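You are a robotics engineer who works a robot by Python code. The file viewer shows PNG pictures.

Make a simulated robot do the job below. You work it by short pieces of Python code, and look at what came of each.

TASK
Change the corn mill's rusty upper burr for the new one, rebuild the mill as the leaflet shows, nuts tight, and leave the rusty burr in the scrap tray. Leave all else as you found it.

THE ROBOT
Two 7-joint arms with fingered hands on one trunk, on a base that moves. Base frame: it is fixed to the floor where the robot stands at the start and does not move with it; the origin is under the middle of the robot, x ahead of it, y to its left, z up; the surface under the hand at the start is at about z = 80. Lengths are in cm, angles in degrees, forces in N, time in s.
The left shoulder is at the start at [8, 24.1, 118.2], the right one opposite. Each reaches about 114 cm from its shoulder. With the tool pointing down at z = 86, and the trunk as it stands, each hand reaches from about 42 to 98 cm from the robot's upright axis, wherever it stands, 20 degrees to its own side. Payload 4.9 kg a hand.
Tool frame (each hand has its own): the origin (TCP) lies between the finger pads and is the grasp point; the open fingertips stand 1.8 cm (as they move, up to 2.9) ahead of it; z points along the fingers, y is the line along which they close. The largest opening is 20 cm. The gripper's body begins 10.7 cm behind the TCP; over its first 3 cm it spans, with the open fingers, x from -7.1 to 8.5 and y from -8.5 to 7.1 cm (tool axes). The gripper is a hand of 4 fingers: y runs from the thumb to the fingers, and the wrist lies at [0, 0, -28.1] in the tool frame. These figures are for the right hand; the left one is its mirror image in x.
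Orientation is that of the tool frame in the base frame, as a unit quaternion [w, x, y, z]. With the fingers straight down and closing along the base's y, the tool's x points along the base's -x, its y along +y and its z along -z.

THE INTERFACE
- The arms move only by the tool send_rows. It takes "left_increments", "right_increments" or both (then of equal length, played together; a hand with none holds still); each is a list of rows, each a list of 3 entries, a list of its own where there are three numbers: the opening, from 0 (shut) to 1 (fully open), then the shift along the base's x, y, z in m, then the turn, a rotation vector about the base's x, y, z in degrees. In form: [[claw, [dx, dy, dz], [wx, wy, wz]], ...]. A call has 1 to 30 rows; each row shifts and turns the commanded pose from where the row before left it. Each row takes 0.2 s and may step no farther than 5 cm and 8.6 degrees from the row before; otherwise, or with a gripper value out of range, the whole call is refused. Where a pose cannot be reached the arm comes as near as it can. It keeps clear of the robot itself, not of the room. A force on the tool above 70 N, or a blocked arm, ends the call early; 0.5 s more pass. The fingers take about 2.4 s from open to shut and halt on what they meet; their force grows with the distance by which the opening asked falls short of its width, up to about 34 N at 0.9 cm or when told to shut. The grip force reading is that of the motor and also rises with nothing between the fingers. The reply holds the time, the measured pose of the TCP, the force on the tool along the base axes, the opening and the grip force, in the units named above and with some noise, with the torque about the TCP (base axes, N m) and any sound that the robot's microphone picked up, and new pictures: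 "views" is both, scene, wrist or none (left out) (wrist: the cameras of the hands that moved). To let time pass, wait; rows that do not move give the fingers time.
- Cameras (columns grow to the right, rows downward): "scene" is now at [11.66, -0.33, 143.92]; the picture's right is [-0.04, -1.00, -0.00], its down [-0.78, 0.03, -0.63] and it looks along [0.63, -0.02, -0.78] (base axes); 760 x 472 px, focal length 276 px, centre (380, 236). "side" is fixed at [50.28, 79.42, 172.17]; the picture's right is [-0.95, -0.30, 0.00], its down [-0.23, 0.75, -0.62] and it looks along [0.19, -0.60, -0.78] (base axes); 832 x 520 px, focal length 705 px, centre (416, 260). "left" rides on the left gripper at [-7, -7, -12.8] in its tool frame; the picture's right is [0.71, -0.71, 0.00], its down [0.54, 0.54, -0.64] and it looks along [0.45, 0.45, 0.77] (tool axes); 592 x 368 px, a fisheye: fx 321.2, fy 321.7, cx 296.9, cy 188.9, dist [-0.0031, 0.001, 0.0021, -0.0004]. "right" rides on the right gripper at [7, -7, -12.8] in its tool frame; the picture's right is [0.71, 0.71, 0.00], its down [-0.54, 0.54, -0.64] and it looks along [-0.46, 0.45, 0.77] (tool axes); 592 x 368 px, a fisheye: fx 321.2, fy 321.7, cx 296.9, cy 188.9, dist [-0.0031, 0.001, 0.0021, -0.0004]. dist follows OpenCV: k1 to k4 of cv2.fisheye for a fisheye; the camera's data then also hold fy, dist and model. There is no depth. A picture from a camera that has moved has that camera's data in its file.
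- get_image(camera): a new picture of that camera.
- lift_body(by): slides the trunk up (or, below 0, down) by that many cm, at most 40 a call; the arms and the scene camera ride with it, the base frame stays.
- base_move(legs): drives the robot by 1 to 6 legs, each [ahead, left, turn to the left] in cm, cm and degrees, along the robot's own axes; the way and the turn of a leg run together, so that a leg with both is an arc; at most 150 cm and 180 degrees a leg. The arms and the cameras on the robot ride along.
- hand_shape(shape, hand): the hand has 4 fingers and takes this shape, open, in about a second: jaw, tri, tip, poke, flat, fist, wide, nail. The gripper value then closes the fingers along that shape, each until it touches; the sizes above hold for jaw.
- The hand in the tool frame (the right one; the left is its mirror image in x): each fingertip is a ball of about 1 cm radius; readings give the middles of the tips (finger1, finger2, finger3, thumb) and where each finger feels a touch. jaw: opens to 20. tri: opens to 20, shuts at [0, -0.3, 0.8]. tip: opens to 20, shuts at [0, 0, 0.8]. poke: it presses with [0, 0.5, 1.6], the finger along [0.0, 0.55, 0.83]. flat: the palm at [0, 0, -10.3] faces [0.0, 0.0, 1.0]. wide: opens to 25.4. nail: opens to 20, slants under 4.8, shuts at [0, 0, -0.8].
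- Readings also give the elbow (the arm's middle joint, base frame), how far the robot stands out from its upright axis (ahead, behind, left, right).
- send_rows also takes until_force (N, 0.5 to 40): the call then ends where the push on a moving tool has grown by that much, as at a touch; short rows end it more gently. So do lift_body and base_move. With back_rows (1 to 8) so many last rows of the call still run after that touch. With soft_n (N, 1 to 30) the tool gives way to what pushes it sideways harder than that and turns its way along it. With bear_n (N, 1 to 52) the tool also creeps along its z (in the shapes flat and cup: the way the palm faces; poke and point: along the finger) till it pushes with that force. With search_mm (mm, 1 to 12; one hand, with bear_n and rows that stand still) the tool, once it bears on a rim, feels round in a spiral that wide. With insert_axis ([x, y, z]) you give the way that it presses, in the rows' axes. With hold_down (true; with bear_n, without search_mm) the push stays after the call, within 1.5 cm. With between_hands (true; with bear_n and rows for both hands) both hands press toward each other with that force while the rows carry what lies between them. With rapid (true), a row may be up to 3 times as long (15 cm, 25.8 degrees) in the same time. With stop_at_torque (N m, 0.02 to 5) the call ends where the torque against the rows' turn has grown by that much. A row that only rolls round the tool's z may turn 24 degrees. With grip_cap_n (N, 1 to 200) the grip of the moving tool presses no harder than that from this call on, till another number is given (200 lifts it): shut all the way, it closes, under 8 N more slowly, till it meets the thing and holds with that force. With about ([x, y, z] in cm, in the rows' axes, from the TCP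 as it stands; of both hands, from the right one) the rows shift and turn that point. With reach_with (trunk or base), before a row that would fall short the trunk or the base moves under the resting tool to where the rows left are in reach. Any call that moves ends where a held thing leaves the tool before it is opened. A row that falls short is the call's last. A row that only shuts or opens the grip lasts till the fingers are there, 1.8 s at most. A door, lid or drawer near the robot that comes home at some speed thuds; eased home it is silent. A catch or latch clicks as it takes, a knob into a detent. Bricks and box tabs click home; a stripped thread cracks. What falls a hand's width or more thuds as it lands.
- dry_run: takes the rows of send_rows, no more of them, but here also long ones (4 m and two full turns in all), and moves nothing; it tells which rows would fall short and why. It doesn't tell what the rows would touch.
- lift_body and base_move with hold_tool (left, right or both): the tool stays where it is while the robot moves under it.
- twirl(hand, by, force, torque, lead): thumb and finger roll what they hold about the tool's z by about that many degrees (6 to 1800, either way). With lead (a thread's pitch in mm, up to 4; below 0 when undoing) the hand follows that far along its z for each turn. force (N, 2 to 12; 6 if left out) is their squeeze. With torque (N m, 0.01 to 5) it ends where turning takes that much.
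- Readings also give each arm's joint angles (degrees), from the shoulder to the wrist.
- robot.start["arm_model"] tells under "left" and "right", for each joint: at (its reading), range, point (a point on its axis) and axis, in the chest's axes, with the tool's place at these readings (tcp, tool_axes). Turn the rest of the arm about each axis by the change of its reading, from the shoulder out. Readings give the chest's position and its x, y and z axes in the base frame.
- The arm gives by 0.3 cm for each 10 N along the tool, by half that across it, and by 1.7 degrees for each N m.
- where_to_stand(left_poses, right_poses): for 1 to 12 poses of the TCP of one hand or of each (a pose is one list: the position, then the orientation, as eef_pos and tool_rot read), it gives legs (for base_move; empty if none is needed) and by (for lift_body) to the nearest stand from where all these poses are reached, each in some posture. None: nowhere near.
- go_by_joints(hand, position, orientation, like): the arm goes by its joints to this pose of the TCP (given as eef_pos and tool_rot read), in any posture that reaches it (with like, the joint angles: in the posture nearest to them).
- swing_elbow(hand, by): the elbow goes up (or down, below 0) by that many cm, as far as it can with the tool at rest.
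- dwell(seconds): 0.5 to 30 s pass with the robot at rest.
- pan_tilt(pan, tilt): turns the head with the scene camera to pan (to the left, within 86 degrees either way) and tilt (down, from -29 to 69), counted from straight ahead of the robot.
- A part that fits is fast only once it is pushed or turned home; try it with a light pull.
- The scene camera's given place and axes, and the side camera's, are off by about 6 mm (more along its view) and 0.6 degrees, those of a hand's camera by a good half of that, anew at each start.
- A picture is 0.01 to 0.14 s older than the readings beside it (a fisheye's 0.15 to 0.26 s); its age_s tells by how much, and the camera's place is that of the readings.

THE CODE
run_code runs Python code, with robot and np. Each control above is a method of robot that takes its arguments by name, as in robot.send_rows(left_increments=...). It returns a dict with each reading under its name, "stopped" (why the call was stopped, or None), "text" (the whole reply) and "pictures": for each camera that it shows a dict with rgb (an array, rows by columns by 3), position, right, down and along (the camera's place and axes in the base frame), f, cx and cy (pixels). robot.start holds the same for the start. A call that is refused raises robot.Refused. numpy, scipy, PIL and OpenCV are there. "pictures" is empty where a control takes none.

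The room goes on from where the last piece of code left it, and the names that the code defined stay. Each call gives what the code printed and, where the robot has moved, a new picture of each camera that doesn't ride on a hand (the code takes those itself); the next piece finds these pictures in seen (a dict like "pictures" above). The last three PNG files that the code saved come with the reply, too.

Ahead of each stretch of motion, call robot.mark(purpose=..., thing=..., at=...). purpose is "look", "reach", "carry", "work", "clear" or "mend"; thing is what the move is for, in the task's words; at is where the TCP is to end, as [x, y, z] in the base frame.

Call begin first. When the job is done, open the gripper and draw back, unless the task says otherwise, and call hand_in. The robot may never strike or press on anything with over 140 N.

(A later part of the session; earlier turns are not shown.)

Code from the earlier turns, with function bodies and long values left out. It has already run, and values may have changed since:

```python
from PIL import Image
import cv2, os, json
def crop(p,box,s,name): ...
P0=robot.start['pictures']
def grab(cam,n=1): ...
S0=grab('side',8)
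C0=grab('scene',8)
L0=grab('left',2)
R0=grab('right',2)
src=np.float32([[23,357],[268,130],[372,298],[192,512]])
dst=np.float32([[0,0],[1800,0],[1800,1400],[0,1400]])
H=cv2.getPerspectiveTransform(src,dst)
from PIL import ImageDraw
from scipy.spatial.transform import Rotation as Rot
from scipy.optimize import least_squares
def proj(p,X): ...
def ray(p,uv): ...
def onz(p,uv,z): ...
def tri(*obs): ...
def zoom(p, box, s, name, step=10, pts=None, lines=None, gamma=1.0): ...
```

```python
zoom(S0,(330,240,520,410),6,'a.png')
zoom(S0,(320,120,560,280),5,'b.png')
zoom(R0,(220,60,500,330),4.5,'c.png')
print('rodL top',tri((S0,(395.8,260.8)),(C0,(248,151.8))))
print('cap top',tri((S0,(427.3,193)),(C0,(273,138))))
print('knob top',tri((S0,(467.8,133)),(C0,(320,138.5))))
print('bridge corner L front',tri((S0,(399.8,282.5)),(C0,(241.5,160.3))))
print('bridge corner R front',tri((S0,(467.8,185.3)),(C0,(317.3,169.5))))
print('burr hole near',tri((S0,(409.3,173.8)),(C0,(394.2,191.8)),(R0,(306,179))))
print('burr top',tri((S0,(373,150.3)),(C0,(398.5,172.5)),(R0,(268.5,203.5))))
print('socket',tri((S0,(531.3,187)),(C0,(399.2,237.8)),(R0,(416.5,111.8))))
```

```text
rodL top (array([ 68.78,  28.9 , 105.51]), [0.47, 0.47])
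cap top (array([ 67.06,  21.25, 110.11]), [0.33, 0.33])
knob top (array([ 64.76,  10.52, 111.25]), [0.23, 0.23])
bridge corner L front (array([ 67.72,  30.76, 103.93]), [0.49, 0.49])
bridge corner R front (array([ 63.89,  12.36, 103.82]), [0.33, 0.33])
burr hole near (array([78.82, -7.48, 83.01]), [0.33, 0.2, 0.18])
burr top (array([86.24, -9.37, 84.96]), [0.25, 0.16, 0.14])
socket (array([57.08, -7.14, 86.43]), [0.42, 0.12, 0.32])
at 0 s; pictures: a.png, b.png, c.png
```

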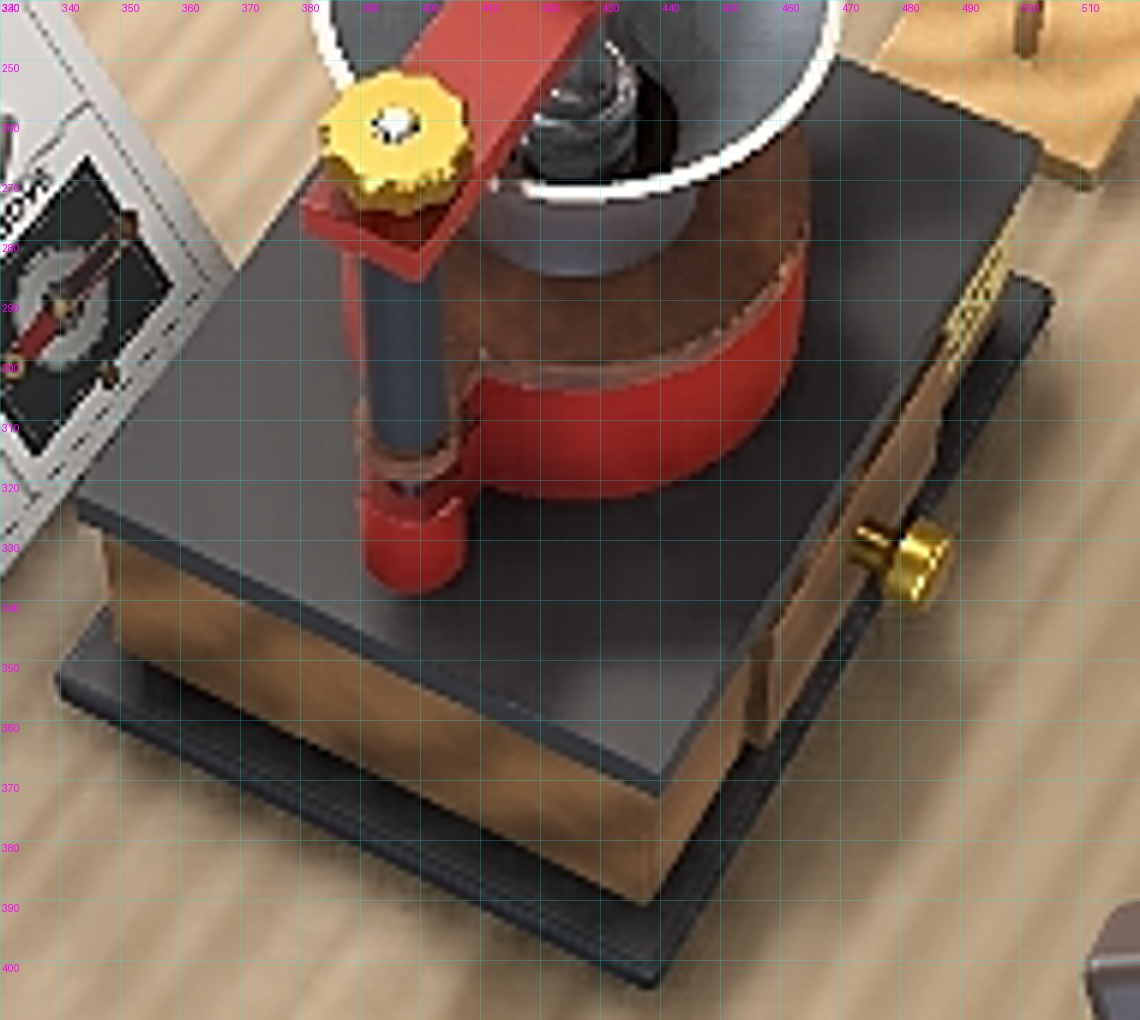

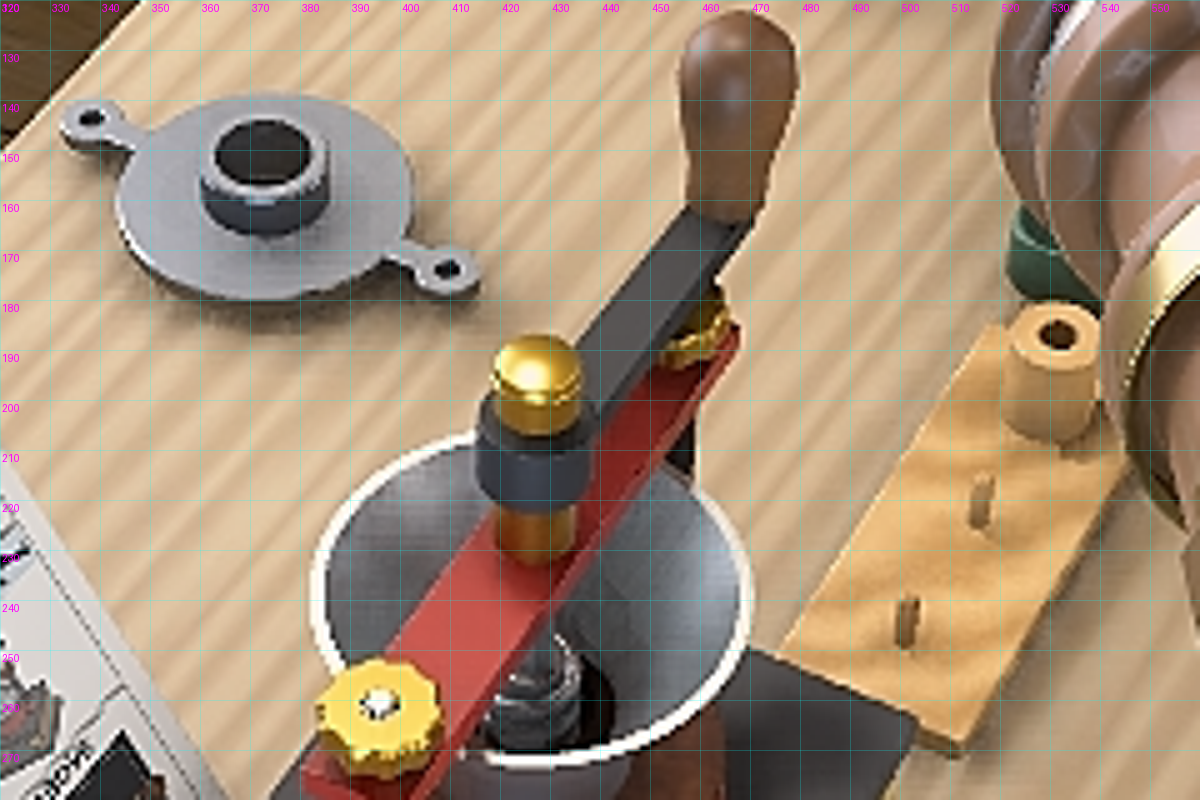

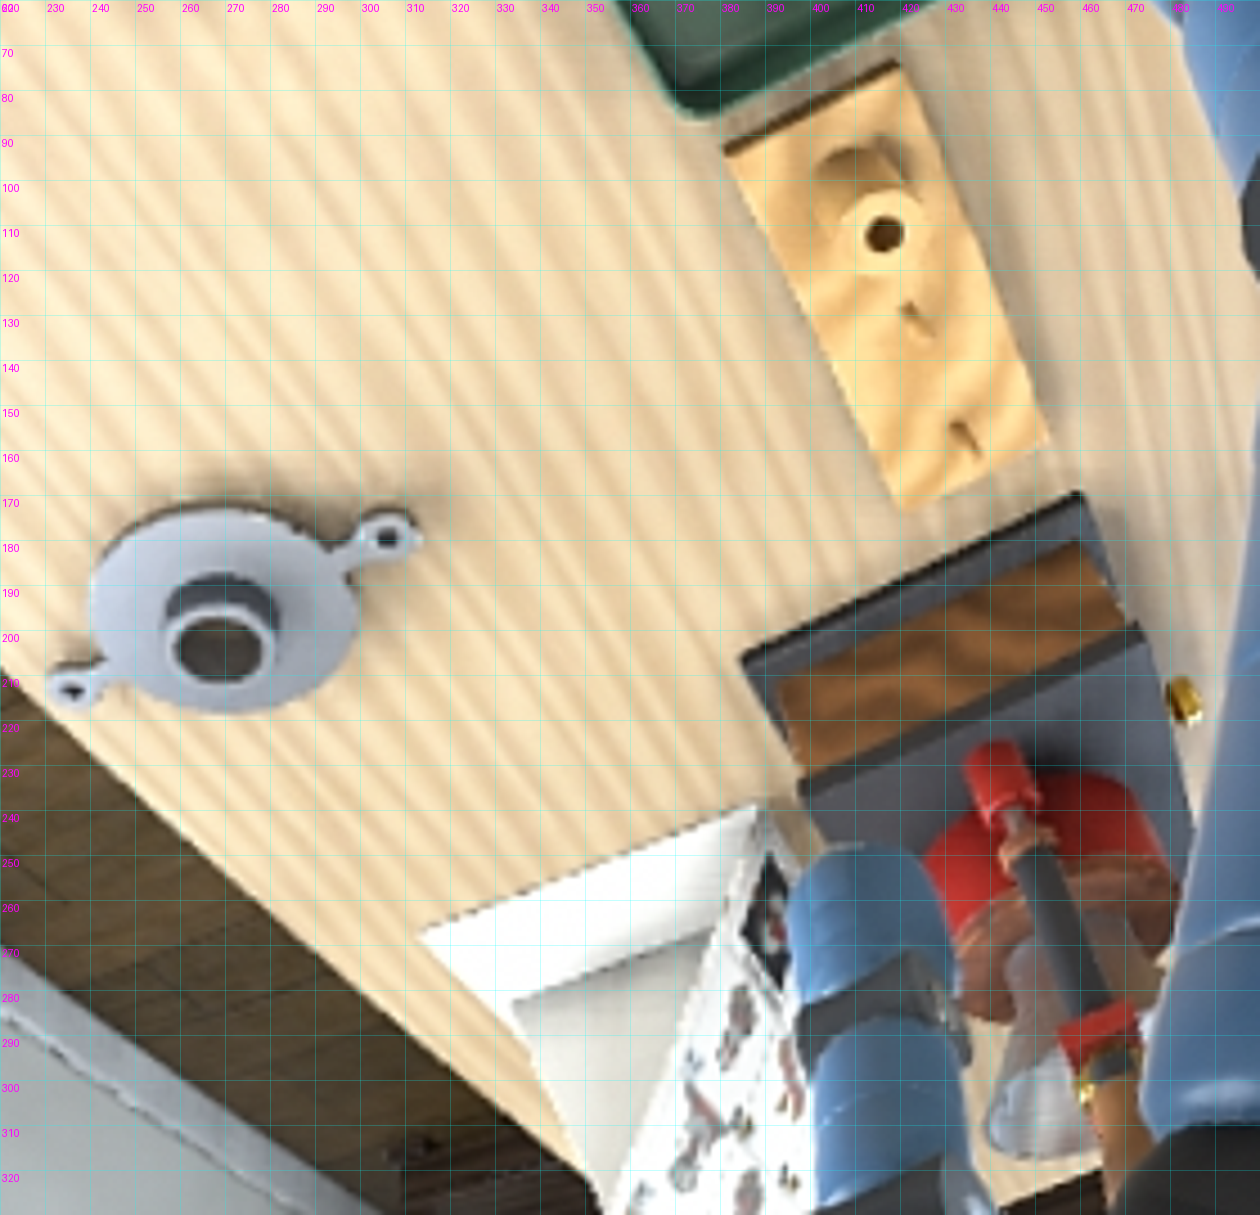

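```python
obs={
'rodL':dict(S=(395.8,260.8),C=(248,151.8)),
'brFL':dict(S=(399.8,282.5),C=(241.5,160.3)),
'brFR':dict(S=(467.8,185.3),C=(317.3,169.5)),
'tFL':dict(S=(440.5,369.3),C=(248,219.8)),
'tFR':dict(S=(503.5,264),C=(322,230),R=(474,202.5)),
'tBR':dict(C=(337.8,190.3),R=(398,236.5)),
'bFL':dict(S=(439.5,401.5),C=(253,237.8)),
'bFR':dict(S=(505.5,288.5),C=(329.8,248.5),R=(460.5,171.5)),
'bBR':dict(C=(344,207),R=(385,208)),
'pFL':dict(S=(511.5,268),C=(344,249),R=(453,158)),
'pBR':dict(S=(518,184.5),C=(410.8,238),R=(381,95)),
'pFR':dict(C=(408,258),R=(420,75.5)),
'peg1':dict(S=(502,239.7),C=(356.5,236.2),R=(436.5,160.5)),
'peg2':dict(S=(516.5,215.7),C=(378,239.2),R=(426,134)),
'hfar':dict(S=(338.3,143.6),C=(401.8,163.3),R=(236.3,213.5)),
'hnear':dict(S=(409.3,173.8),C=(394.2,191.8),R=(306,179.5)),
'btop':dict(S=(372.5,150.3),C=(398.5,172.5),R=(268.5,204.5)),
'sock':dict(S=(531.3,187),C=(399.2,237.8),R=(416.5,111.8)),
'lfTR':dict(S=(268,130),C=(319.3,96)),
'knob':dict(S=(467.5,134),C=(320.3,139.3)),
}
cams0=dict(S=S0,C=C0,R=R0)
def adj(p,v):
    q=dict(p); R=Rot.from_rotvec(np.radians(v[3:6]))
    q['position']=np.array(p['position'])+v[:3]
    for k in('right','down','along'): q[k]=R.apply(np.array(p[k]))
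    return q
names=list(obs)
X0=np.array([tri(*[(cams0[c],uv) for c,uv in obs[n].items()])[0] for n in names])
sig=dict(S=(0.5,0.45),C=(0.5,0.45),R=(0.25,0.3))
def res(v):
    cs={c:adj(cams0[c],v[6*i:6*i+6]) for i,c in enumerate('SCR')}
    X=v[18:].reshape(-1,3); r=[]
    for n,x in zip(names,X):
        for c,uv in obs[n].items(): r+=list((proj(cs[c],x)[0]-uv)/0.5)
    for i,c in enumerate('SCR'): r+=list(v[6*i:6*i+3]/sig[c][0])+list(v[6*i+3:6*i+6]/sig[c][1])
    d=dict(zip(names,X))
    for a,b in[('brFL','brFR'),('tFL','tFR'),('tFL','tBR'),('bFL','bFR'),('bFL','bBR'),('pFL','pBR'),('pFL','pFR'),('hfar','hnear'),('peg1','peg2')]: r.append((d[a][2]-d[b][2])/0.05)
    return np.array(r)
so=least_squares(res,np.r_[np.zeros(18),X0.ravel()],loss='soft_l1')
print(so.x[:18].reshape(3,6).round(2), np.abs(so.fun).max())
G=dict(zip(names,so.x[18:].reshape(-1,3)))
for n in names: print(n,G[n].round(2))
S=adj(S0,so.x[:6]);C=adj(C0,so.x[6:12]);Rr=adj(R0,so.x[12:18])
print('burr holes',np.linalg.norm(G['hfar']-G['hnear']))
for a,b in[('tFL','tFR'),('brFL','brFR'),('bFL','bFR'),('tBR','tFR'),('hfar','hnear')]:
    d=G[a]-G[b]; print(a,b,np.linalg.norm(d).round(2),np.degrees(np.arctan2(d[1],d[0])).round(1))
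print('centre',(G['tFL']+G['tBR'])/2)
```

```text
[[ 0.57 -0.1  -0.05  0.24 -0.08 -0.09]
 [-0.2   0.22  0.   -0.27  0.17  0.37]
 [-0.05 -0.03  0.01 -0.08  0.1   0.25]] 1.2878640813944457
rodL [ 69.05  29.36 105.1 ]
brFL [ 67.99  31.18 103.42]
brFR [ 64.24  12.76 103.4 ]
tFL [61.87 33.3  89.12]
tFR [57.84 13.3  89.12]
tBR [72.77 10.1  89.12]
bFL [61.53 34.34 81.91]
bFR [57.07 12.26 81.91]
bBR [73.25  9.06 81.91]
pFL [56.91  8.15 82.06]
pBR [ 59.96 -10.68  82.06]
pFR [53.35 -9.23 82.05]
peg1 [59.51  4.53 84.14]
peg2 [58.28 -1.34 84.14]
hfar [ 94.18 -10.79  82.54]
hnear [79.08 -7.17 82.52]
btop [86.64 -9.   84.47]
sock [57.21 -6.93 85.89]
lfTR [ 92.33  14.53 107.47]
knob [ 65.18  10.88 110.66]
burr holes 15.526507705569182
tFL tFR 20.4 78.6
brFL brFR 18.8 78.5
bFL bFR 22.52 78.6
tBR tFR 15.26 -12.1
hfar hnear 15.53 -13.5
centre [67.31926989 21.70041751 89.11654485]
at 0 s; pictures: none, as the robot has not moved
```

```python
def circ(c,r,z=None,n=48):
    t=np.linspace(0,2*np.pi,n); z=c[2] if z is None else z
    return np.c_[c[0]+r*np.cos(t),c[1]+r*np.sin(t),np.full(n,z)]
M=np.array([67.45,21.72]); U=np.array([np.cos(np.radians(78.4)),np.sin(np.radians(78.4))])
RL=M+7.77*U; RR=M-7.77*U
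def fitc(p,pts,c=None,z=None):
    def f(v):
        cc=c if c is not None else v[2:4]; zz=z if z is not None else v[1]
        return [np.hypot(*(onz(p,q,zz)[:2]-cc))-v[0] for q in pts]
    s=least_squares(f,[2,100,67,21]); return s.x.round(2),np.abs(s.fun).max().round(2)
print('hopper rim',fitc(S,[(382,238),(470.7,240),(426,273.3),(410,207.3),(390,257.5),(460,261.5),(460,218)],c=M))
print('cap bottom',fitc(S,[(419,200.5),(436,200.5),(427.5,207)],c=M))
print('hub top',fitc(S,[(415.3,203),(438.8,203),(427,211.5)],c=M))
print('hub bot',fitc(S,[(415.3,213),(438.5,213),(427,222.5)],c=M))
print('bush bot',fitc(S,[(418.8,226.5),(435,226.5),(427,233)],c=M))
print('nut top',fitc(S,[(383,261),(408.5,261.5),(396,251.5),(396,271.5)],c=RL))
print('sleeve bot',fitc(S,[(391.7,311),(404.5,311),(398,316)],c=RL))
print('hopper bot',fitc(S,[(426,286),(410,279.5),(444,276),(436,283.5)],c=M))
print('burr top',fitc(S,[(426,300.5),(450,294),(463.5,275),(412,299.5)],c=M))
print('housing bot',fitc(S,[(426,323),(450,315.5),(463,296),(412,321.5)],c=M))
print('new disc',fitc(S,[(343,160),(402.7,158),(372,138.6),(372,178.5)],c=G['btop'][:2]))
print('new collar',fitc(S,[(360.3,157),(386,157),(373,167)],c=G['btop'][:2]))
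print('new hole',fitc(S,[(363,150.3),(382,150.3),(372.5,143.8),(372.5,157)],c=G['btop'][:2]))
print('ear hole',fitc(S,[(406.8,173.8),(411.9,173.8),(409.3,175.7)],c=G['hnear'][:2]))
for nm,q in dict(lfTL=(23,357),).items(): print(nm,onz(S,q,107.47))
print('lf bottom L',onz(S,(192,512),81.3),'lf bot R',onz(Rr,(388,239),81.3),onz(Rr,(313,267),81.3))
for q in [(190,297),(516,344),(494,171),(330,154)]: print('table',onz(C,q,81.2).round(1))
for q in [(420,233.5),(478,241),(482,320),(412,309)]: print('tray',onz(C,q,84).round(1))
print('table',onz(S,(412,53),81.2),onz(S,(0,497),81.2),onz(S,(555,470),81.2), onz(L0,(134,103),81.2))
```

```text
hopper rim (array([  5.82, 101.32,  67.  ,  21.  ]), np.float64(0.09))
cap bottom (array([  1.05, 108.42,  67.  ,  21.  ]), np.float64(0.1))
hub top (array([  1.46, 108.05,  67.  ,  21.  ]), np.float64(0.05))
hub bot (array([ 5.68, 99.43, 67.  , 21.  ]), np.float64(1.31))
bush bot (array([ 5.  , 97.51, 67.  , 21.  ]), np.float64(0.88))
nut top (array([  1.55, 104.96,  67.  ,  21.  ]), np.float64(0.05))
sleeve bot (array([ 4.56, 87.27, 67.  , 21.  ]), np.float64(0.64))
hopper bot (array([ 2.71, 94.35, 67.  , 21.  ]), np.float64(0.02))
burr top (array([ 59.95, 172.12,  67.  ,  21.  ]), np.float64(0.0))
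housing bot (array([ 5.46, 89.28, 67.  , 21.  ]), np.float64(0.07))
new disc (array([ 95.3 , 172.12,  67.  ,  21.  ]), np.float64(0.0))
new collar (array([ 95.3 , 172.12,  67.  ,  21.  ]), np.float64(0.0))
new hole (array([ 95.3 , 172.12,  67.  ,  21.  ]), np.float64(0.0))
ear hole (array([ 90.98, 172.12,  67.  ,  21.  ]), np.float64(0.0))
lfTL [102.03555138  55.04550619 107.47      ]
lf bottom L [87.64620529 58.35817515 81.3       ] lf bot R [78.33007784 18.08858137 81.3       ] [96.57226343 13.51663567 81.3       ]
table [43.8 45.5 81.2]
table [ 30.2 -31.2  81.2]
table [ 90.7 -43.9  81.2]
table [102.4  15.9  81.2]
tray [ 60.1 -13.1  84. ]
tray [ 57.  -28.8  84. ]
tray [ 34.8 -24.   84. ]
tray [37.8 -8.6 84. ]
table [ 89.99881756 -43.57443921  81.2       ] [112.53598693  63.96604436  81.2       ] [44.15985378 39.09111344 81.2       ] [54.06181579 84.57883239 81.2       ]
at 0 s; pictures: none, as the robot has not moved
```

```python
def fitc(p,pts,c,z0,r0=1.):
    def f(v): return [np.hypot(*(onz(p,q,v[1])[:2]-c))-v[0] for q in pts]
    s=least_squares(f,[r0,z0]); return s.x.round(2),np.abs(s.fun).max().round(2)
print('hub bot',fitc(S,[(415.3,213),(438.5,213),(427,222.5)],M,106.3,1.4))
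print('bush bot',fitc(S,[(418.8,226.5),(435,226.5),(427,233)],M,103.6))
print('sleeve bot',fitc(S,[(391.7,311),(404.5,311),(398,316)],RL,94))
print('burr top',fitc(S,[(426,300.5),(450,294),(463.5,275),(412,299.5)],M,94,5))
B=G['btop'][:2]
print('new disc',fitc(S,[(343,160),(402.7,158),(372,138.6),(372,178.5)],B,82.5,5))
print('new collar',fitc(S,[(360.3,157),(386,157),(373,167)],B,82.5,2))
print('new hole',fitc(S,[(363,150.3),(382,150.3),(372.5,143.8),(372.5,157)],B,84.5,1.6))
print('ear hole',fitc(S,[(406.8,173.8),(411.9,173.8),(409.3,175.7)],G['hnear'][:2],82.5,.4))
Ls=[circ(M,5.82,101.32),circ(M,1.05,108.3),circ(M,1.05,110),circ(M,1.45,108.2),circ(M,1.45,106),circ(M,1.03,103.5),circ(RL,1.55,105),circ(RR,1.55,105),circ(RL,.85,94.3),circ(RR,.85,94.3),circ(M,2.7,94.3),circ(M,5.4,94.2),circ(M,5.45,89.1),circ(G['knob'],1.55)]
zoom(S,(370,110,500,340),6,'a.png',step=0,lines=Ls)
zoom(C,(230,120,350,260),9,'b.png',step=0,lines=Ls)
zoom(Rr,(380,200,500,340),9,'c.png',step=0,lines=Ls)
```

```text
hub bot (array([  1.47, 106.03]), np.float64(0.05))
bush bot (array([  1.05, 103.52]), np.float64(0.07))
sleeve bot (array([ 0.85, 94.36]), np.float64(0.0))
burr top (array([ 5.3 , 94.45]), np.float64(0.1))
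new disc (array([ 5.37, 82.61]), np.float64(0.13))
new collar (array([ 2.37, 82.63]), np.float64(0.0))
new hole (array([ 1.73, 84.5 ]), np.float64(0.02))
ear hole (array([ 0.46, 82.46]), np.float64(0.01))
at 0 s; pictures: a.png, b.png, c.png
```

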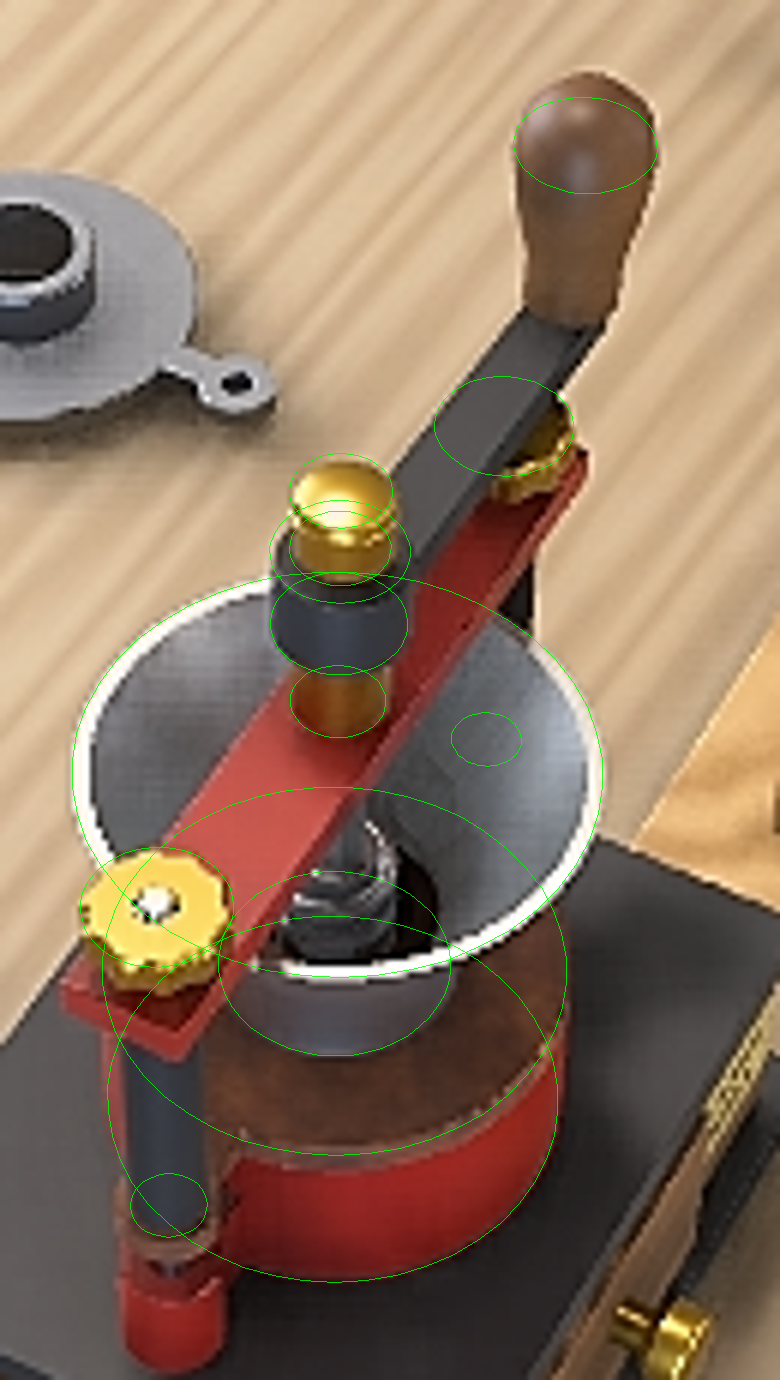

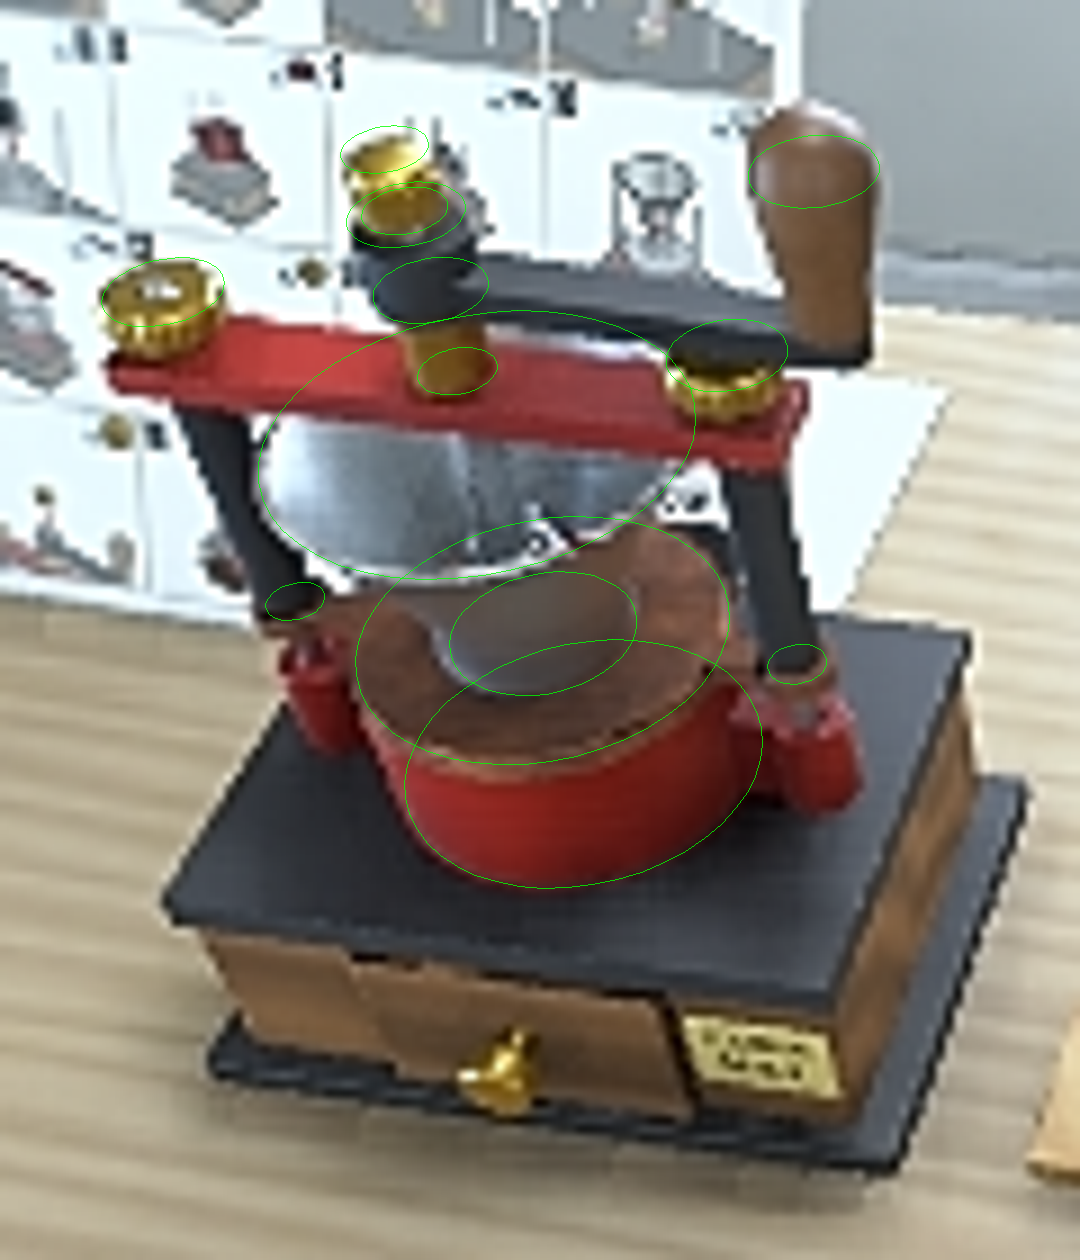

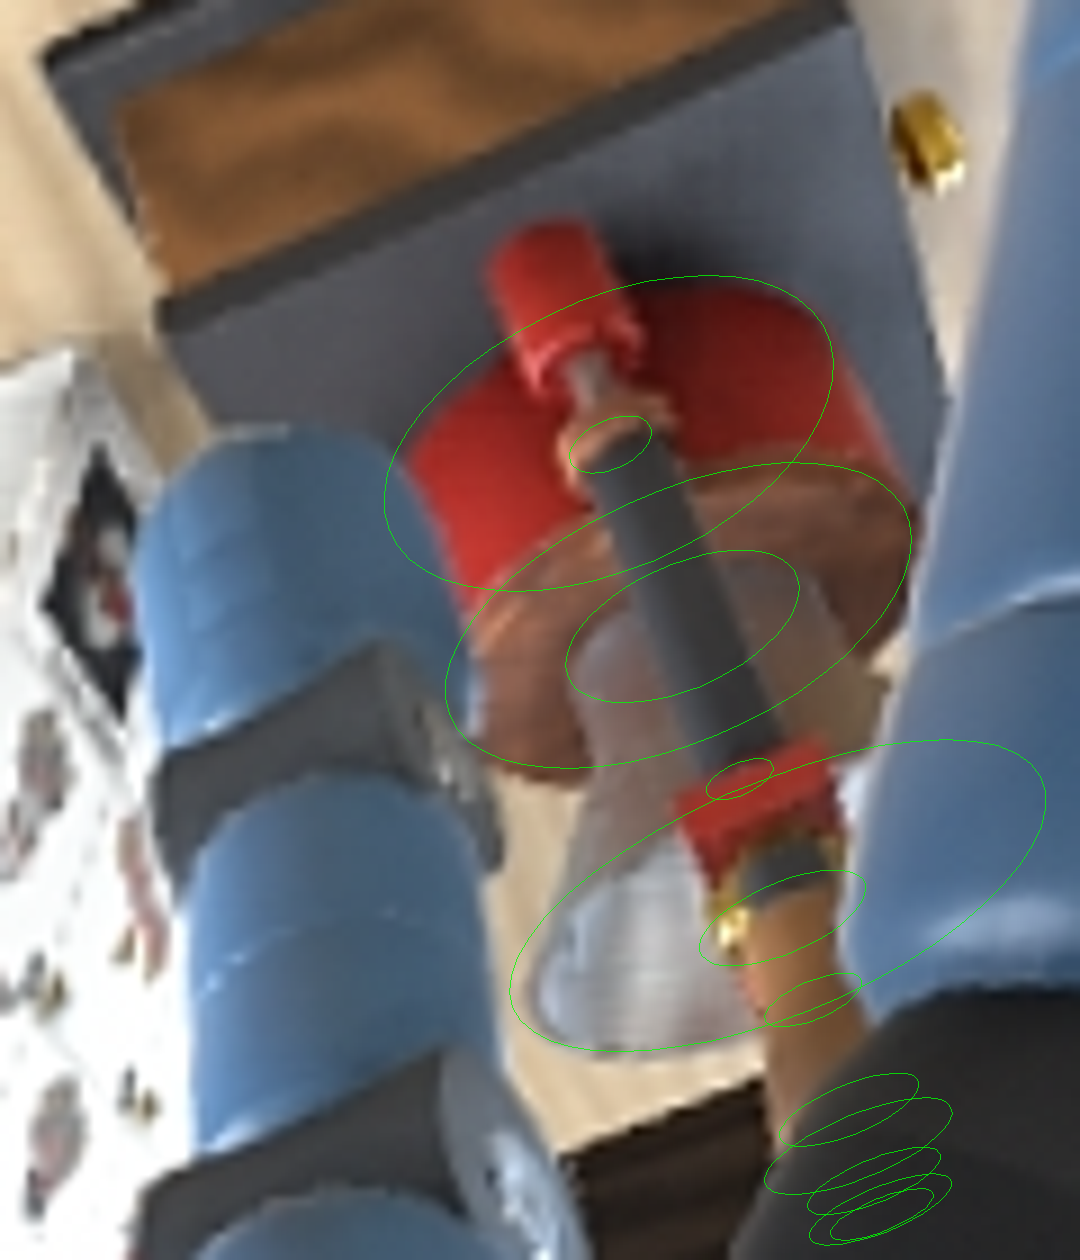

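```python
AM=robot.start['arm_model']
def fk(side,q,chest=(0.5,-0.05,118.17),cax=None):
    m=AM[side]; R=np.eye(3); t=np.zeros(3); pts=[]
    for i in range(7):
        p=np.array(m['point'][i]); a=np.array(m['axis'][i]); a=a/np.linalg.norm(a)
        pts.append(R@p+t)
        Ri=Rot.from_rotvec(a*np.radians(q[i]-m['at'][i])).as_matrix()
        t=R@(p-Ri@p)+t; R=R@Ri
    A=np.array(robot.start['chest axes'] if cax is None else cax).T
    pos=A@(R@np.array(m['tcp'])+t)+chest
    return pos,A@R@np.array(m['tool_axes']).T,np.array([A@p+chest for p in pts])
def Rdown(yaw,tilt=None):
    R=Rot.from_euler('z',yaw,degrees=True)*Rot.from_quat([0,1,0,0])
    if tilt is not None: R=Rot.from_rotvec(np.radians(tilt))*R
    return R
def q_wxyz(R): x=R.as_quat(); return [float(x[3]),float(x[0]),float(x[1]),float(x[2])]
def R_of(q): return Rot.from_quat([q[1],q[2],q[3],q[0]])
def ik(side,pos,R,q0,lift=0,w=0.01):
    rg=np.array(AM[side]['range']); ch=(0.5,-0.05,118.17+lift)
    def f(q):
        p,Rm,_=fk(side,q,ch)
        return np.r_[p-pos,np.degrees((Rot.from_matrix(Rm)*R.inv()).as_rotvec()),w*(q-q0)]
    s=least_squares(f,np.clip(q0,rg[:,0]+1,rg[:,1]-1),bounds=(rg[:,0],rg[:,1]))
    return s.x.round(0),np.abs(s.fun[:6]).max().round(2),fk(side,s.x,ch)[2][3].round(0)
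print(fk('left',AM['left']['at'])[0],fk('right',AM['right']['at'])[0])
qn=np.array([45,80,-70,90,90,-90,0.])
for lift in (12,18):
    print('lift',lift)
    for side,pos,yaw in[('left',(67.4,21.7,110),-11.6),('left',(67.4,21.7,120),-11.6),('left',(60,48,83),-11.6),('left',(59,0,92),33),('left',(67.4,21.7,110),-56),('right',(67.4,21.7,115),33),('right',(86.6,-9,85),-58),('right',(86.6,-9,85),123),('right',(47,-18,86),0),('right',(70,-10,84),0)]:
        print(side,pos,yaw,ik(side,np.array(pos),Rdown(yaw),qn,lift))
```

```text
[ 41.679768  61.651712 109.428606] [ 62.13979  -25.76914  113.575054]
lift 12
left (67.4, 21.7, 110) -11.6 (array([  46.,   87.,  -78.,  103.,   90., -103.,  135.]), np.float64(0.02), array([ 42.,  53., 129.]))
left (67.4, 21.7, 120) -11.6 (array([ 47., 105., -80.,  99., 106., -97., 133.]), np.float64(0.02), array([ 40.,  53., 142.]))
left (60, 48, 83) -11.6 (array([  75.,   49.,  -78.,  102.,   50., -107.,   94.]), np.float64(0.01), array([ 21.,  56., 101.]))
left (59, 0, 92) 33 (array([  19.,   40.,  -58.,  100.,   40., -115.,  172.]), np.float64(5.64), array([38., 31., 98.]))
left (67.4, 21.7, 110) -56 (array([  46.,   87.,  -78.,  103.,   90., -103.,   91.]), np.float64(0.01), array([ 42.,  53., 129.]))
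right (67.4, 21.7, 115) 33 (array([  -6.,   94.,  -78.,   68.,   89., -103.,  -50.]), np.float64(0.02), array([ 52., -16., 134.]))
right (86.6, -9, 85) -58 (array([ 13.,  75., -85.,  48.,  75., -84.,   4.]), np.float64(0.02), array([ 51., -30., 119.]))
right (86.6, -9, 85) 123 (array([  15.,   82., -101.,   54.,   89.,  -76., -172.]), np.float64(1.28), array([ 52., -31., 123.]))
right (47, -18, 86) 0 (array([  56.,   76., -108.,  132.,   68.,  -87.,  -11.]), np.float64(0.01), array([ 35., -58., 118.]))
right (70, -10, 84) 0 (array([ 33.,  73., -95.,  91.,  73., -85., -30.]), np.float64(0.0), array([ 46., -44., 117.]))
lift 18
left (67.4, 21.7, 110) -11.6 (array([  45.,   75.,  -74.,  104.,   79., -108.,  134.]), np.float64(0.02), array([ 42.,  52., 126.]))
left (67.4, 21.7, 120) -11.6 (array([  46.,   95.,  -79.,  102.,   97., -100.,  135.]), np.float64(0.02), array([ 42.,  53., 141.]))
left (60, 48, 83) -11.6 (array([  76.,   45.,  -81.,   98.,   46., -102.,   91.]), np.float64(0.01), array([ 19.,  54., 105.]))
left (59, 0, 92) 33 (array([  19.,   35.,  -58.,  101.,   34., -115.,  172.]), np.float64(3.53), array([ 35.,  30., 101.]))
left (67.4, 21.7, 110) -56 (array([  46.,   80.,  -78.,  104.,   82., -104.,   90.]), np.float64(0.01), array([ 42.,  53., 129.]))
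right (67.4, 21.7, 115) 33 (array([ -5.,  90., -80.,  70.,  87., -99., -49.]), np.float64(0.02), array([ 52., -16., 137.]))
right (86.6, -9, 85) -58 (array([ 10.,  71., -85.,  42.,  74., -79.,   1.]), np.float64(0.03), array([ 50., -27., 122.]))
right (86.6, -9, 85) 123 (array([  13.,   79., -105.,   52.,   89.,  -71., -172.]), np.float64(1.94), array([ 51., -30., 127.]))
right (47, -18, 86) 0 (array([  56.,   73., -114.,  128.,   62.,  -82.,  -12.]), np.float64(0.01), array([ 35., -57., 122.]))
right (70, -10, 84) 0 (array([ 32.,  70., -99.,  87.,  70., -81., -31.]), np.float64(0.0), array([ 46., -43., 120.]))
at 0 s; pictures: none, as the robot has not moved
```

```python
qL=np.array(AM['left']['at']); lift=18
for dest in [(64,28,126),(58,42,127)]:
    q1,e,el=ik('left',np.array(dest),Rdown(-146.6),np.array([45,95,-80,100,95,-100,0.]),lift)
    print(dest,q1,e,el)
    for s in np.linspace(0,1,11):
        p,Rm,pts=fk('left',qL+(q1-qL)*s,(0.5,-0.05,118.17+lift))
        print(round(s,1),p.round(0),Rm[:,2].round(2),'elbow',pts[3].round(0),'wrist',pts[5].round(0))
print(robot.where_to_stand(left_poses=[[67.4,21.7,110]+q_wxyz(Rdown(-146.6)),[67.4,21.7,122]+q_wxyz(Rdown(-146.6)),[62,48,82]+q_wxyz(Rdown(-146.6))],right_poses=[[86.6,-9,85]+q_wxyz(Rdown(-58)),[67.4,21.7,116]+q_wxyz(Rdown(33))]))
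```

```text
(64, 28, 126) [  54.   97.  -73.  105.  102. -104.   -3.] 0.0 [ 37.  58. 143.]
0.0 [ 42.  62. 127.] [ 0.  0. -1.] elbow [ 51.  22. 149.] wrist [ 42.  62. 155.]
0.1 [ 44.  72. 141.] [ 0.31  0.38 -0.87] elbow [ 51.  26. 150.] wrist [ 35.  61. 165.]
0.2 [ 44.  76. 159.] [ 0.5   0.68 -0.53] elbow [ 50.  30. 150.] wrist [ 30.  57. 174.]
0.3 [ 45.  73. 177.] [ 0.61  0.79 -0.12] elbow [ 50.  34. 150.] wrist [ 28.  51. 181.]
0.4 [ 48.  62. 191.] [0.71 0.67 0.22] elbow [ 49.  37. 149.] wrist [ 28.  43. 185.]
0.5 [ 55.  47. 196.] [0.84 0.43 0.34] elbow [ 48.  41. 149.] wrist [ 31.  35. 187.]
0.6 [ 64.  33. 191.] [0.96 0.18 0.21] elbow [ 46.  44. 148.] wrist [ 37.  28. 185.]
0.7 [ 72.  24. 178.] [ 0.99  0.03 -0.12] elbow [ 45.  48. 147.] wrist [ 44.  23. 181.]
0.8 [ 76.  22. 159.] [ 0.84 -0.01 -0.54] elbow [ 43.  51. 146.] wrist [ 52.  22. 174.]
0.9 [ 73.  24. 140.] [ 0.49  0.01 -0.87] elbow [ 40.  54. 144.] wrist [ 59.  23. 165.]
1.0 [ 64.  28. 126.] [-0.   -0.01 -1.  ] elbow [ 37.  58. 143.] wrist [ 64.  28. 154.]
(58, 42, 127) [  71.   95.  -69.  110.  102. -108.  -15.] 0.0 [ 26.  65. 141.]
0.0 [ 42.  62. 127.] [ 0.  0. -1.] elbow [ 51.  22. 149.] wrist [ 42.  62. 155.]
0.1 [ 43.  73. 140.] [ 0.3   0.38 -0.87] elbow [ 51.  27. 149.] wrist [ 34.  62. 165.]
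0.2 [ 41.  78. 158.] [ 0.46  0.7  -0.55] elbow [ 50.  33. 149.] wrist [ 28.  59. 173.]
0.3 [ 40.  76. 176.] [ 0.54  0.83 -0.14] elbow [ 49.  38. 149.] wrist [ 25.  53. 180.]
0.4 [ 42.  67. 189.] [0.63 0.75 0.2 ] elbow [ 47.  42. 149.] wrist [ 25.  46. 184.]
0.5 [ 49.  55. 195.] [0.76 0.55 0.33] elbow [ 45.  47. 148.] wrist [ 28.  39. 185.]
0.6 [ 59.  44. 190.] [0.91 0.35 0.22] elbow [ 42.  51. 147.] wrist [ 34.  34. 184.]
0.7 [ 68.  38. 177.] [ 0.97  0.22 -0.11] elbow [ 39.  55. 146.] wrist [ 41.  31. 180.]
0.8 [ 72.  37. 159.] [ 0.83  0.18 -0.52] elbow [ 35.  59. 145.] wrist [ 48.  32. 174.]
0.9 [ 68.  39. 141.] [ 0.48  0.13 -0.87] elbow [ 31.  62. 143.] wrist [ 54.  36. 165.]
1.0 [ 58.  42. 127.] [ 0.    0.01 -1.  ] elbow [ 26.  65. 142.] wrist [ 58.  42. 155.]
{'stopped': None, 'text': 'legs: [[7.5, 0.0, 0.0], [0.0, 0.0, 15.0]]\nby: 0.0', 'legs': [[7.5, 0.0, 0.0], [0.0, 0.0, 15.0]], 'by': 0.0, 'pictures': {}}
at 0 s; pictures: scene, side
```

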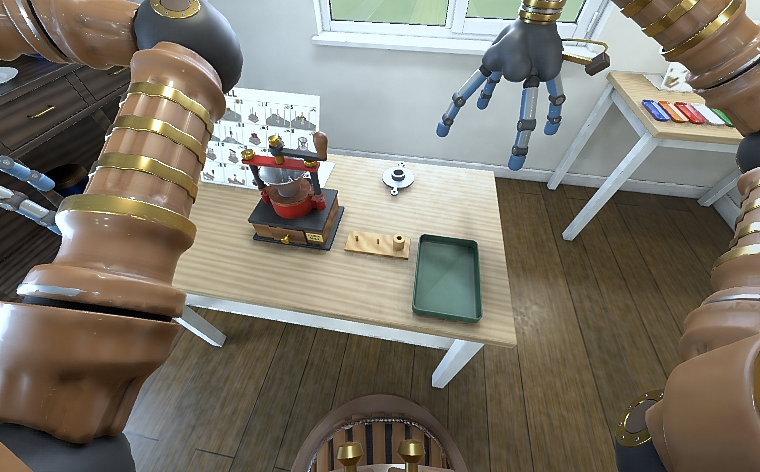

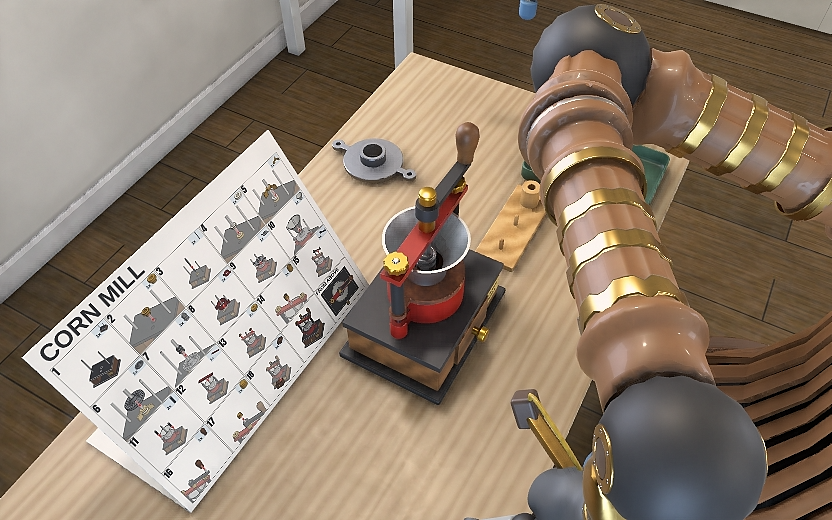

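```python
for side,pos,yaw in [('left',(67.4,21.7,110),-146.6),('left',(67.4,21.7,122),-146.6),('left',(62,48,82),-146.6),('left',(59,0,92),-146.6),('right',(86.6,-9,85),-58),('right',(67.4,21.7,116),33),('right',(67.4,21.7,98),33),('right',(47,-18,86),33)]:
    r=robot.where_to_stand(**{side+'_poses':[list(pos)+q_wxyz(Rdown(yaw))]}); print(side,pos,r['legs'],r['by'])
import inspect
print([m for m in dir(robot) if not m.startswith('_')])
```

```text
left (67.4, 21.7, 110) [] 0.0
left (67.4, 21.7, 122) [] 0.0
left (62, 48, 82) [] 0.0
left (59, 0, 92) [] 0.0
right (86.6, -9, 85) [[15.0, 0.0, 0.0]] 0.0
right (67.4, 21.7, 116) [[7.5, 7.5, 0.0]] 10.0
right (67.4, 21.7, 98) [[0.0, 0.0, 15.0]] 0.0
right (47, -18, 86) [] 0.0
['Refused', 'start']
at 0 s; pictures: scene, side
```

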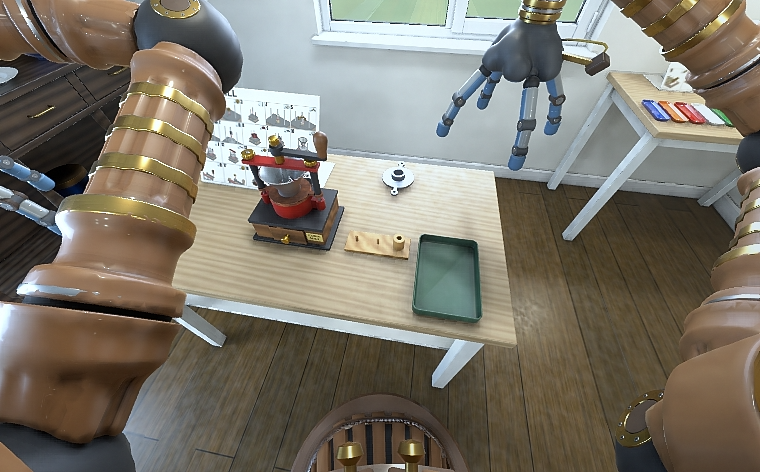

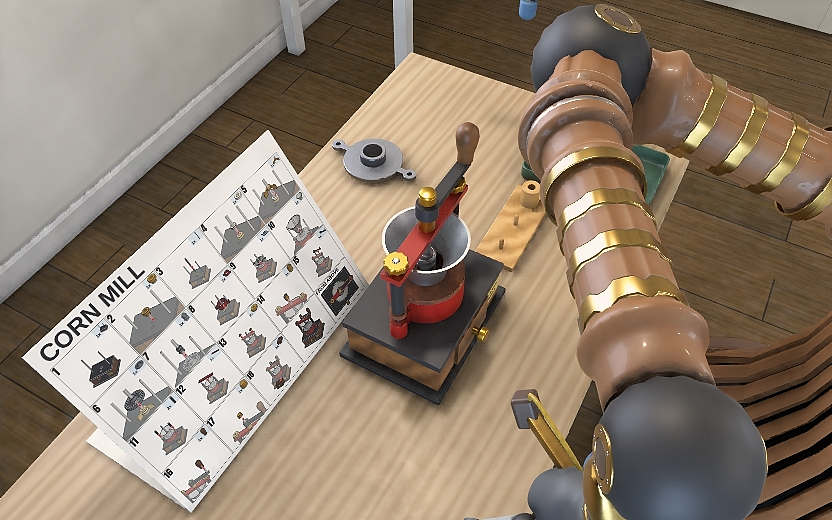

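```python
def dry(side,pos,yaw,st=robot.start):
    p=np.array(st[side+'_eef_pos']); R=R_of(st[side+'_tool_rot'])
    w=np.degrees((Rdown(yaw)*R.inv()).as_rotvec())
    r=robot.dry_run(**{side+'_increments':[[1.0,list((np.array(pos)-p)/100),list(w)]]})
    print(side,pos,yaw,'->',r['text'])
dry('right',(86.6,-9,85),-58)
dry('right',(67.4,21.7,98),33)
dry('right',(67.4,21.7,116),33)
dry('right',(67.4,21.7,110),-12)
for q in [(440,386),(221,345),(300,440),(380,395)]: print(onz(C,q,0).round(0),onz(C,q,30).round(0))
```

```text
right (86.6, -9, 85) -58 -> every row is in reach
right fingertips at the last pose, as now bent (base frame): [[80.8, 0.2, 84.2], [95.8, -3.3, 84.2], [92.4, -18.3, 84.2], [77.3, -14.9, 84.2]]
right (67.4, 21.7, 98) 33 -> every row is in reach
right fingertips at the last pose, as now bent (base frame): [[58.2, 15.7, 97.2], [61.5, 30.8, 97.2], [76.5, 27.6, 97.2], [73.4, 12.4, 97.2]]
right (67.4, 21.7, 116) 33 -> every row is in reach
right fingertips at the last pose, as now bent (base frame): [[58.2, 15.7, 115.2], [61.5, 30.8, 115.2], [76.5, 27.6, 115.2], [73.4, 12.4, 115.2]]
right (67.4, 21.7, 110) -12 -> every row is in reach
right fingertips at the last pose, as now bent (base frame): [[56.7, 23.9, 109.2], [69.7, 32.3, 109.2], [78.1, 19.4, 109.2], [65.1, 10.9, 109.2]]
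[ 37. -30.   0.] [ 31. -23.  30.]
[58. 78.  0.] [49. 62. 30.]
[18. 33.  0.] [17. 26. 30.]
[34. -1.  0.] [29. -1. 30.]
at 0 s; pictures: scene, side
```

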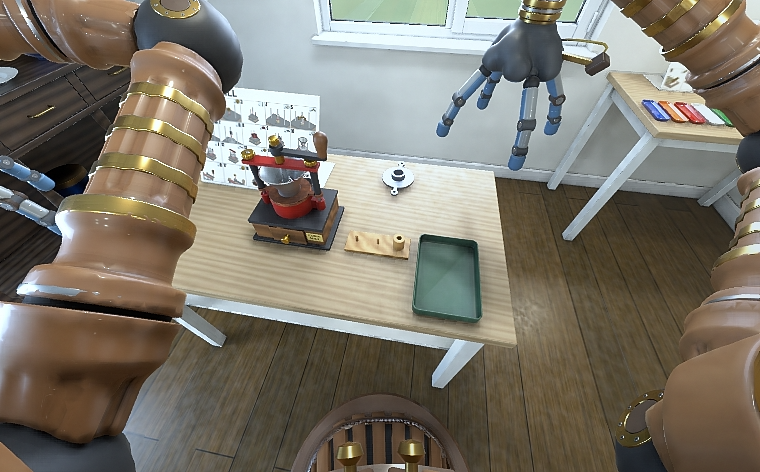

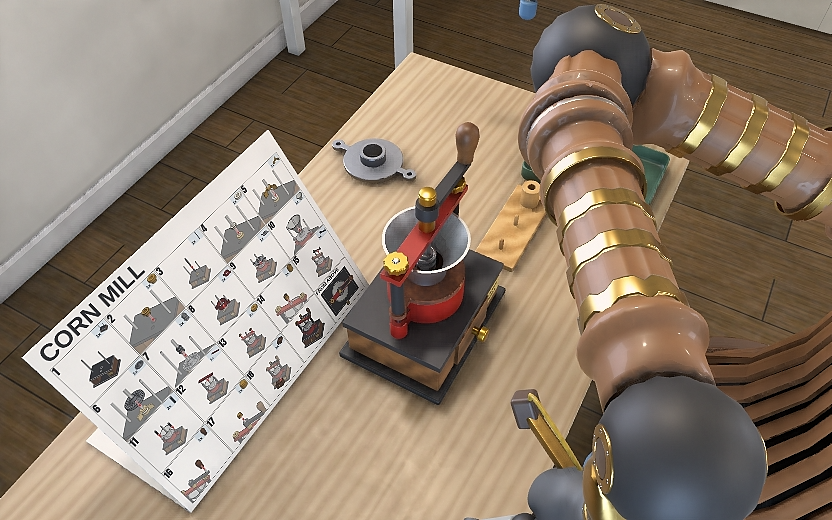

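```python
st=dict(robot.start); LOG=[]
def upd(r):
    for k,v in r.items():
        if k not in('pictures',): st[k]=v
    LOG.append({k:v for k,v in r.items() if k!='pictures'}); return r
def pose(side): return np.array(st[side+'_eef_pos'],float),R_of(st[side+'_tool_rot'])
def tipsW(side):
    p,R=pose(side); return p+R.apply(np.array(st[side+'_fingertips']))
def yawof(R):
    x=R.apply([1,0,0]); return np.degrees(np.arctan2(-x[1],-x[0]))
def show(side):
    p,R=pose(side)
    print(side,'t',st['time_s'],'pos',p,'yaw %.1f'%yawof(R),'z',R.apply([0,0,1]).round(3),'F',st[side+'_wrist_force'],'T',st[side+'_ft_torque'],'gap',st[side+'_finger_gap'],'grip',st[side+'_finger_force'],'stop',st['stopped'])
    print('   tips',st[side+'_fingertips'],'q',st[side+'_joint angles'],{k:v for k,v in LOG[-1].items() if 'touch' in k or 'sound' in k or 'heard' in k})
robot.mark(purpose='reach',thing='cap nut of the corn mill',at=[42.2,61.6,124.4])
r=upd(robot.lift_body(by=15)); print(r['text'])
r=upd(robot.hand_shape(shape='tip',hand='left')); show('left')
```

```text
time_s: 2.4
left_eef_pos: [42.36, 61.66, 124.23]
left_tool_rot: [-0.002, 0.0, 1.0, 0.0]
left_wrist_force: [0.3, 0.3, 0.4]
left_ft_torque: [-0.01, -0.02, -0.02]
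left_finger_gap: 20.0
left_finger_force: 0.1
left_shape: jaw
left_fingertips: [[-11.03, 0.01, 0.82], [-0.02, 11.02, 0.76], [11.06, -0.01, 0.8], [-0.01, -11.05, 0.82]]
left_joint angles: [-8.5, 105.6, 75.1, 113.7, -110.3, -96.8, -18.5]
left_elbow: [50.99, 21.65, 145.98]
right_eef_pos: [62.81, -25.88, 128.2]
right_tool_rot: [-0.001, 0.0, 1.0, 0.0]
right_wrist_force: [0.5, 0.7, -0.1]
right_ft_torque: [0.01, -0.02, -0.03]
right_finger_gap: 19.99
right_finger_force: 0.1
right_shape: jaw
right_fingertips: [[10.94, -0.03, 0.81], [0.01, 10.85, 0.79], [-10.86, -0.02, 0.8], [-0.04, -10.99, 0.74]]
right_joint angles: [49.4, 94.1, -62.4, 104.9, 101.9, -115.3, -30.8]
right_elbow: [40.02, -55.48, 138.16]
trunk travel left (down, up): [-35.0, 49.0]
robot x, y, heading: [0.03, 0.25, -0.2]
stands out: [74.8, 30.0, 73.7, 64.3]
chest position: [0.71, 0.09, 133.03]
chest axes: [[1.0, 0.0, -0.005], [0.0, 1.0, 0.0003], [0.005, -0.0003, 1.0]]
head pan, tilt: [-2.1, 50.8]
left t 3.3 pos [ 42.28  61.58 124.25] yaw -0.0 z [-0.002  0.    -1.   ] F [-0.7, -0.8, 1.0] T [-0.01, -0.01, -0.02] gap 20.0 grip 0.2 stop None
   tips [[-14.14, 0.0, -1.0], [-0.02, 11.02, 0.76], [14.06, 0.06, -0.92], [-0.01, -11.05, 0.82]] q [-8.5, 105.7, 75.0, 113.7, -110.3, -96.9, -18.5] {}
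at 3 s; pictures: scene, side
```

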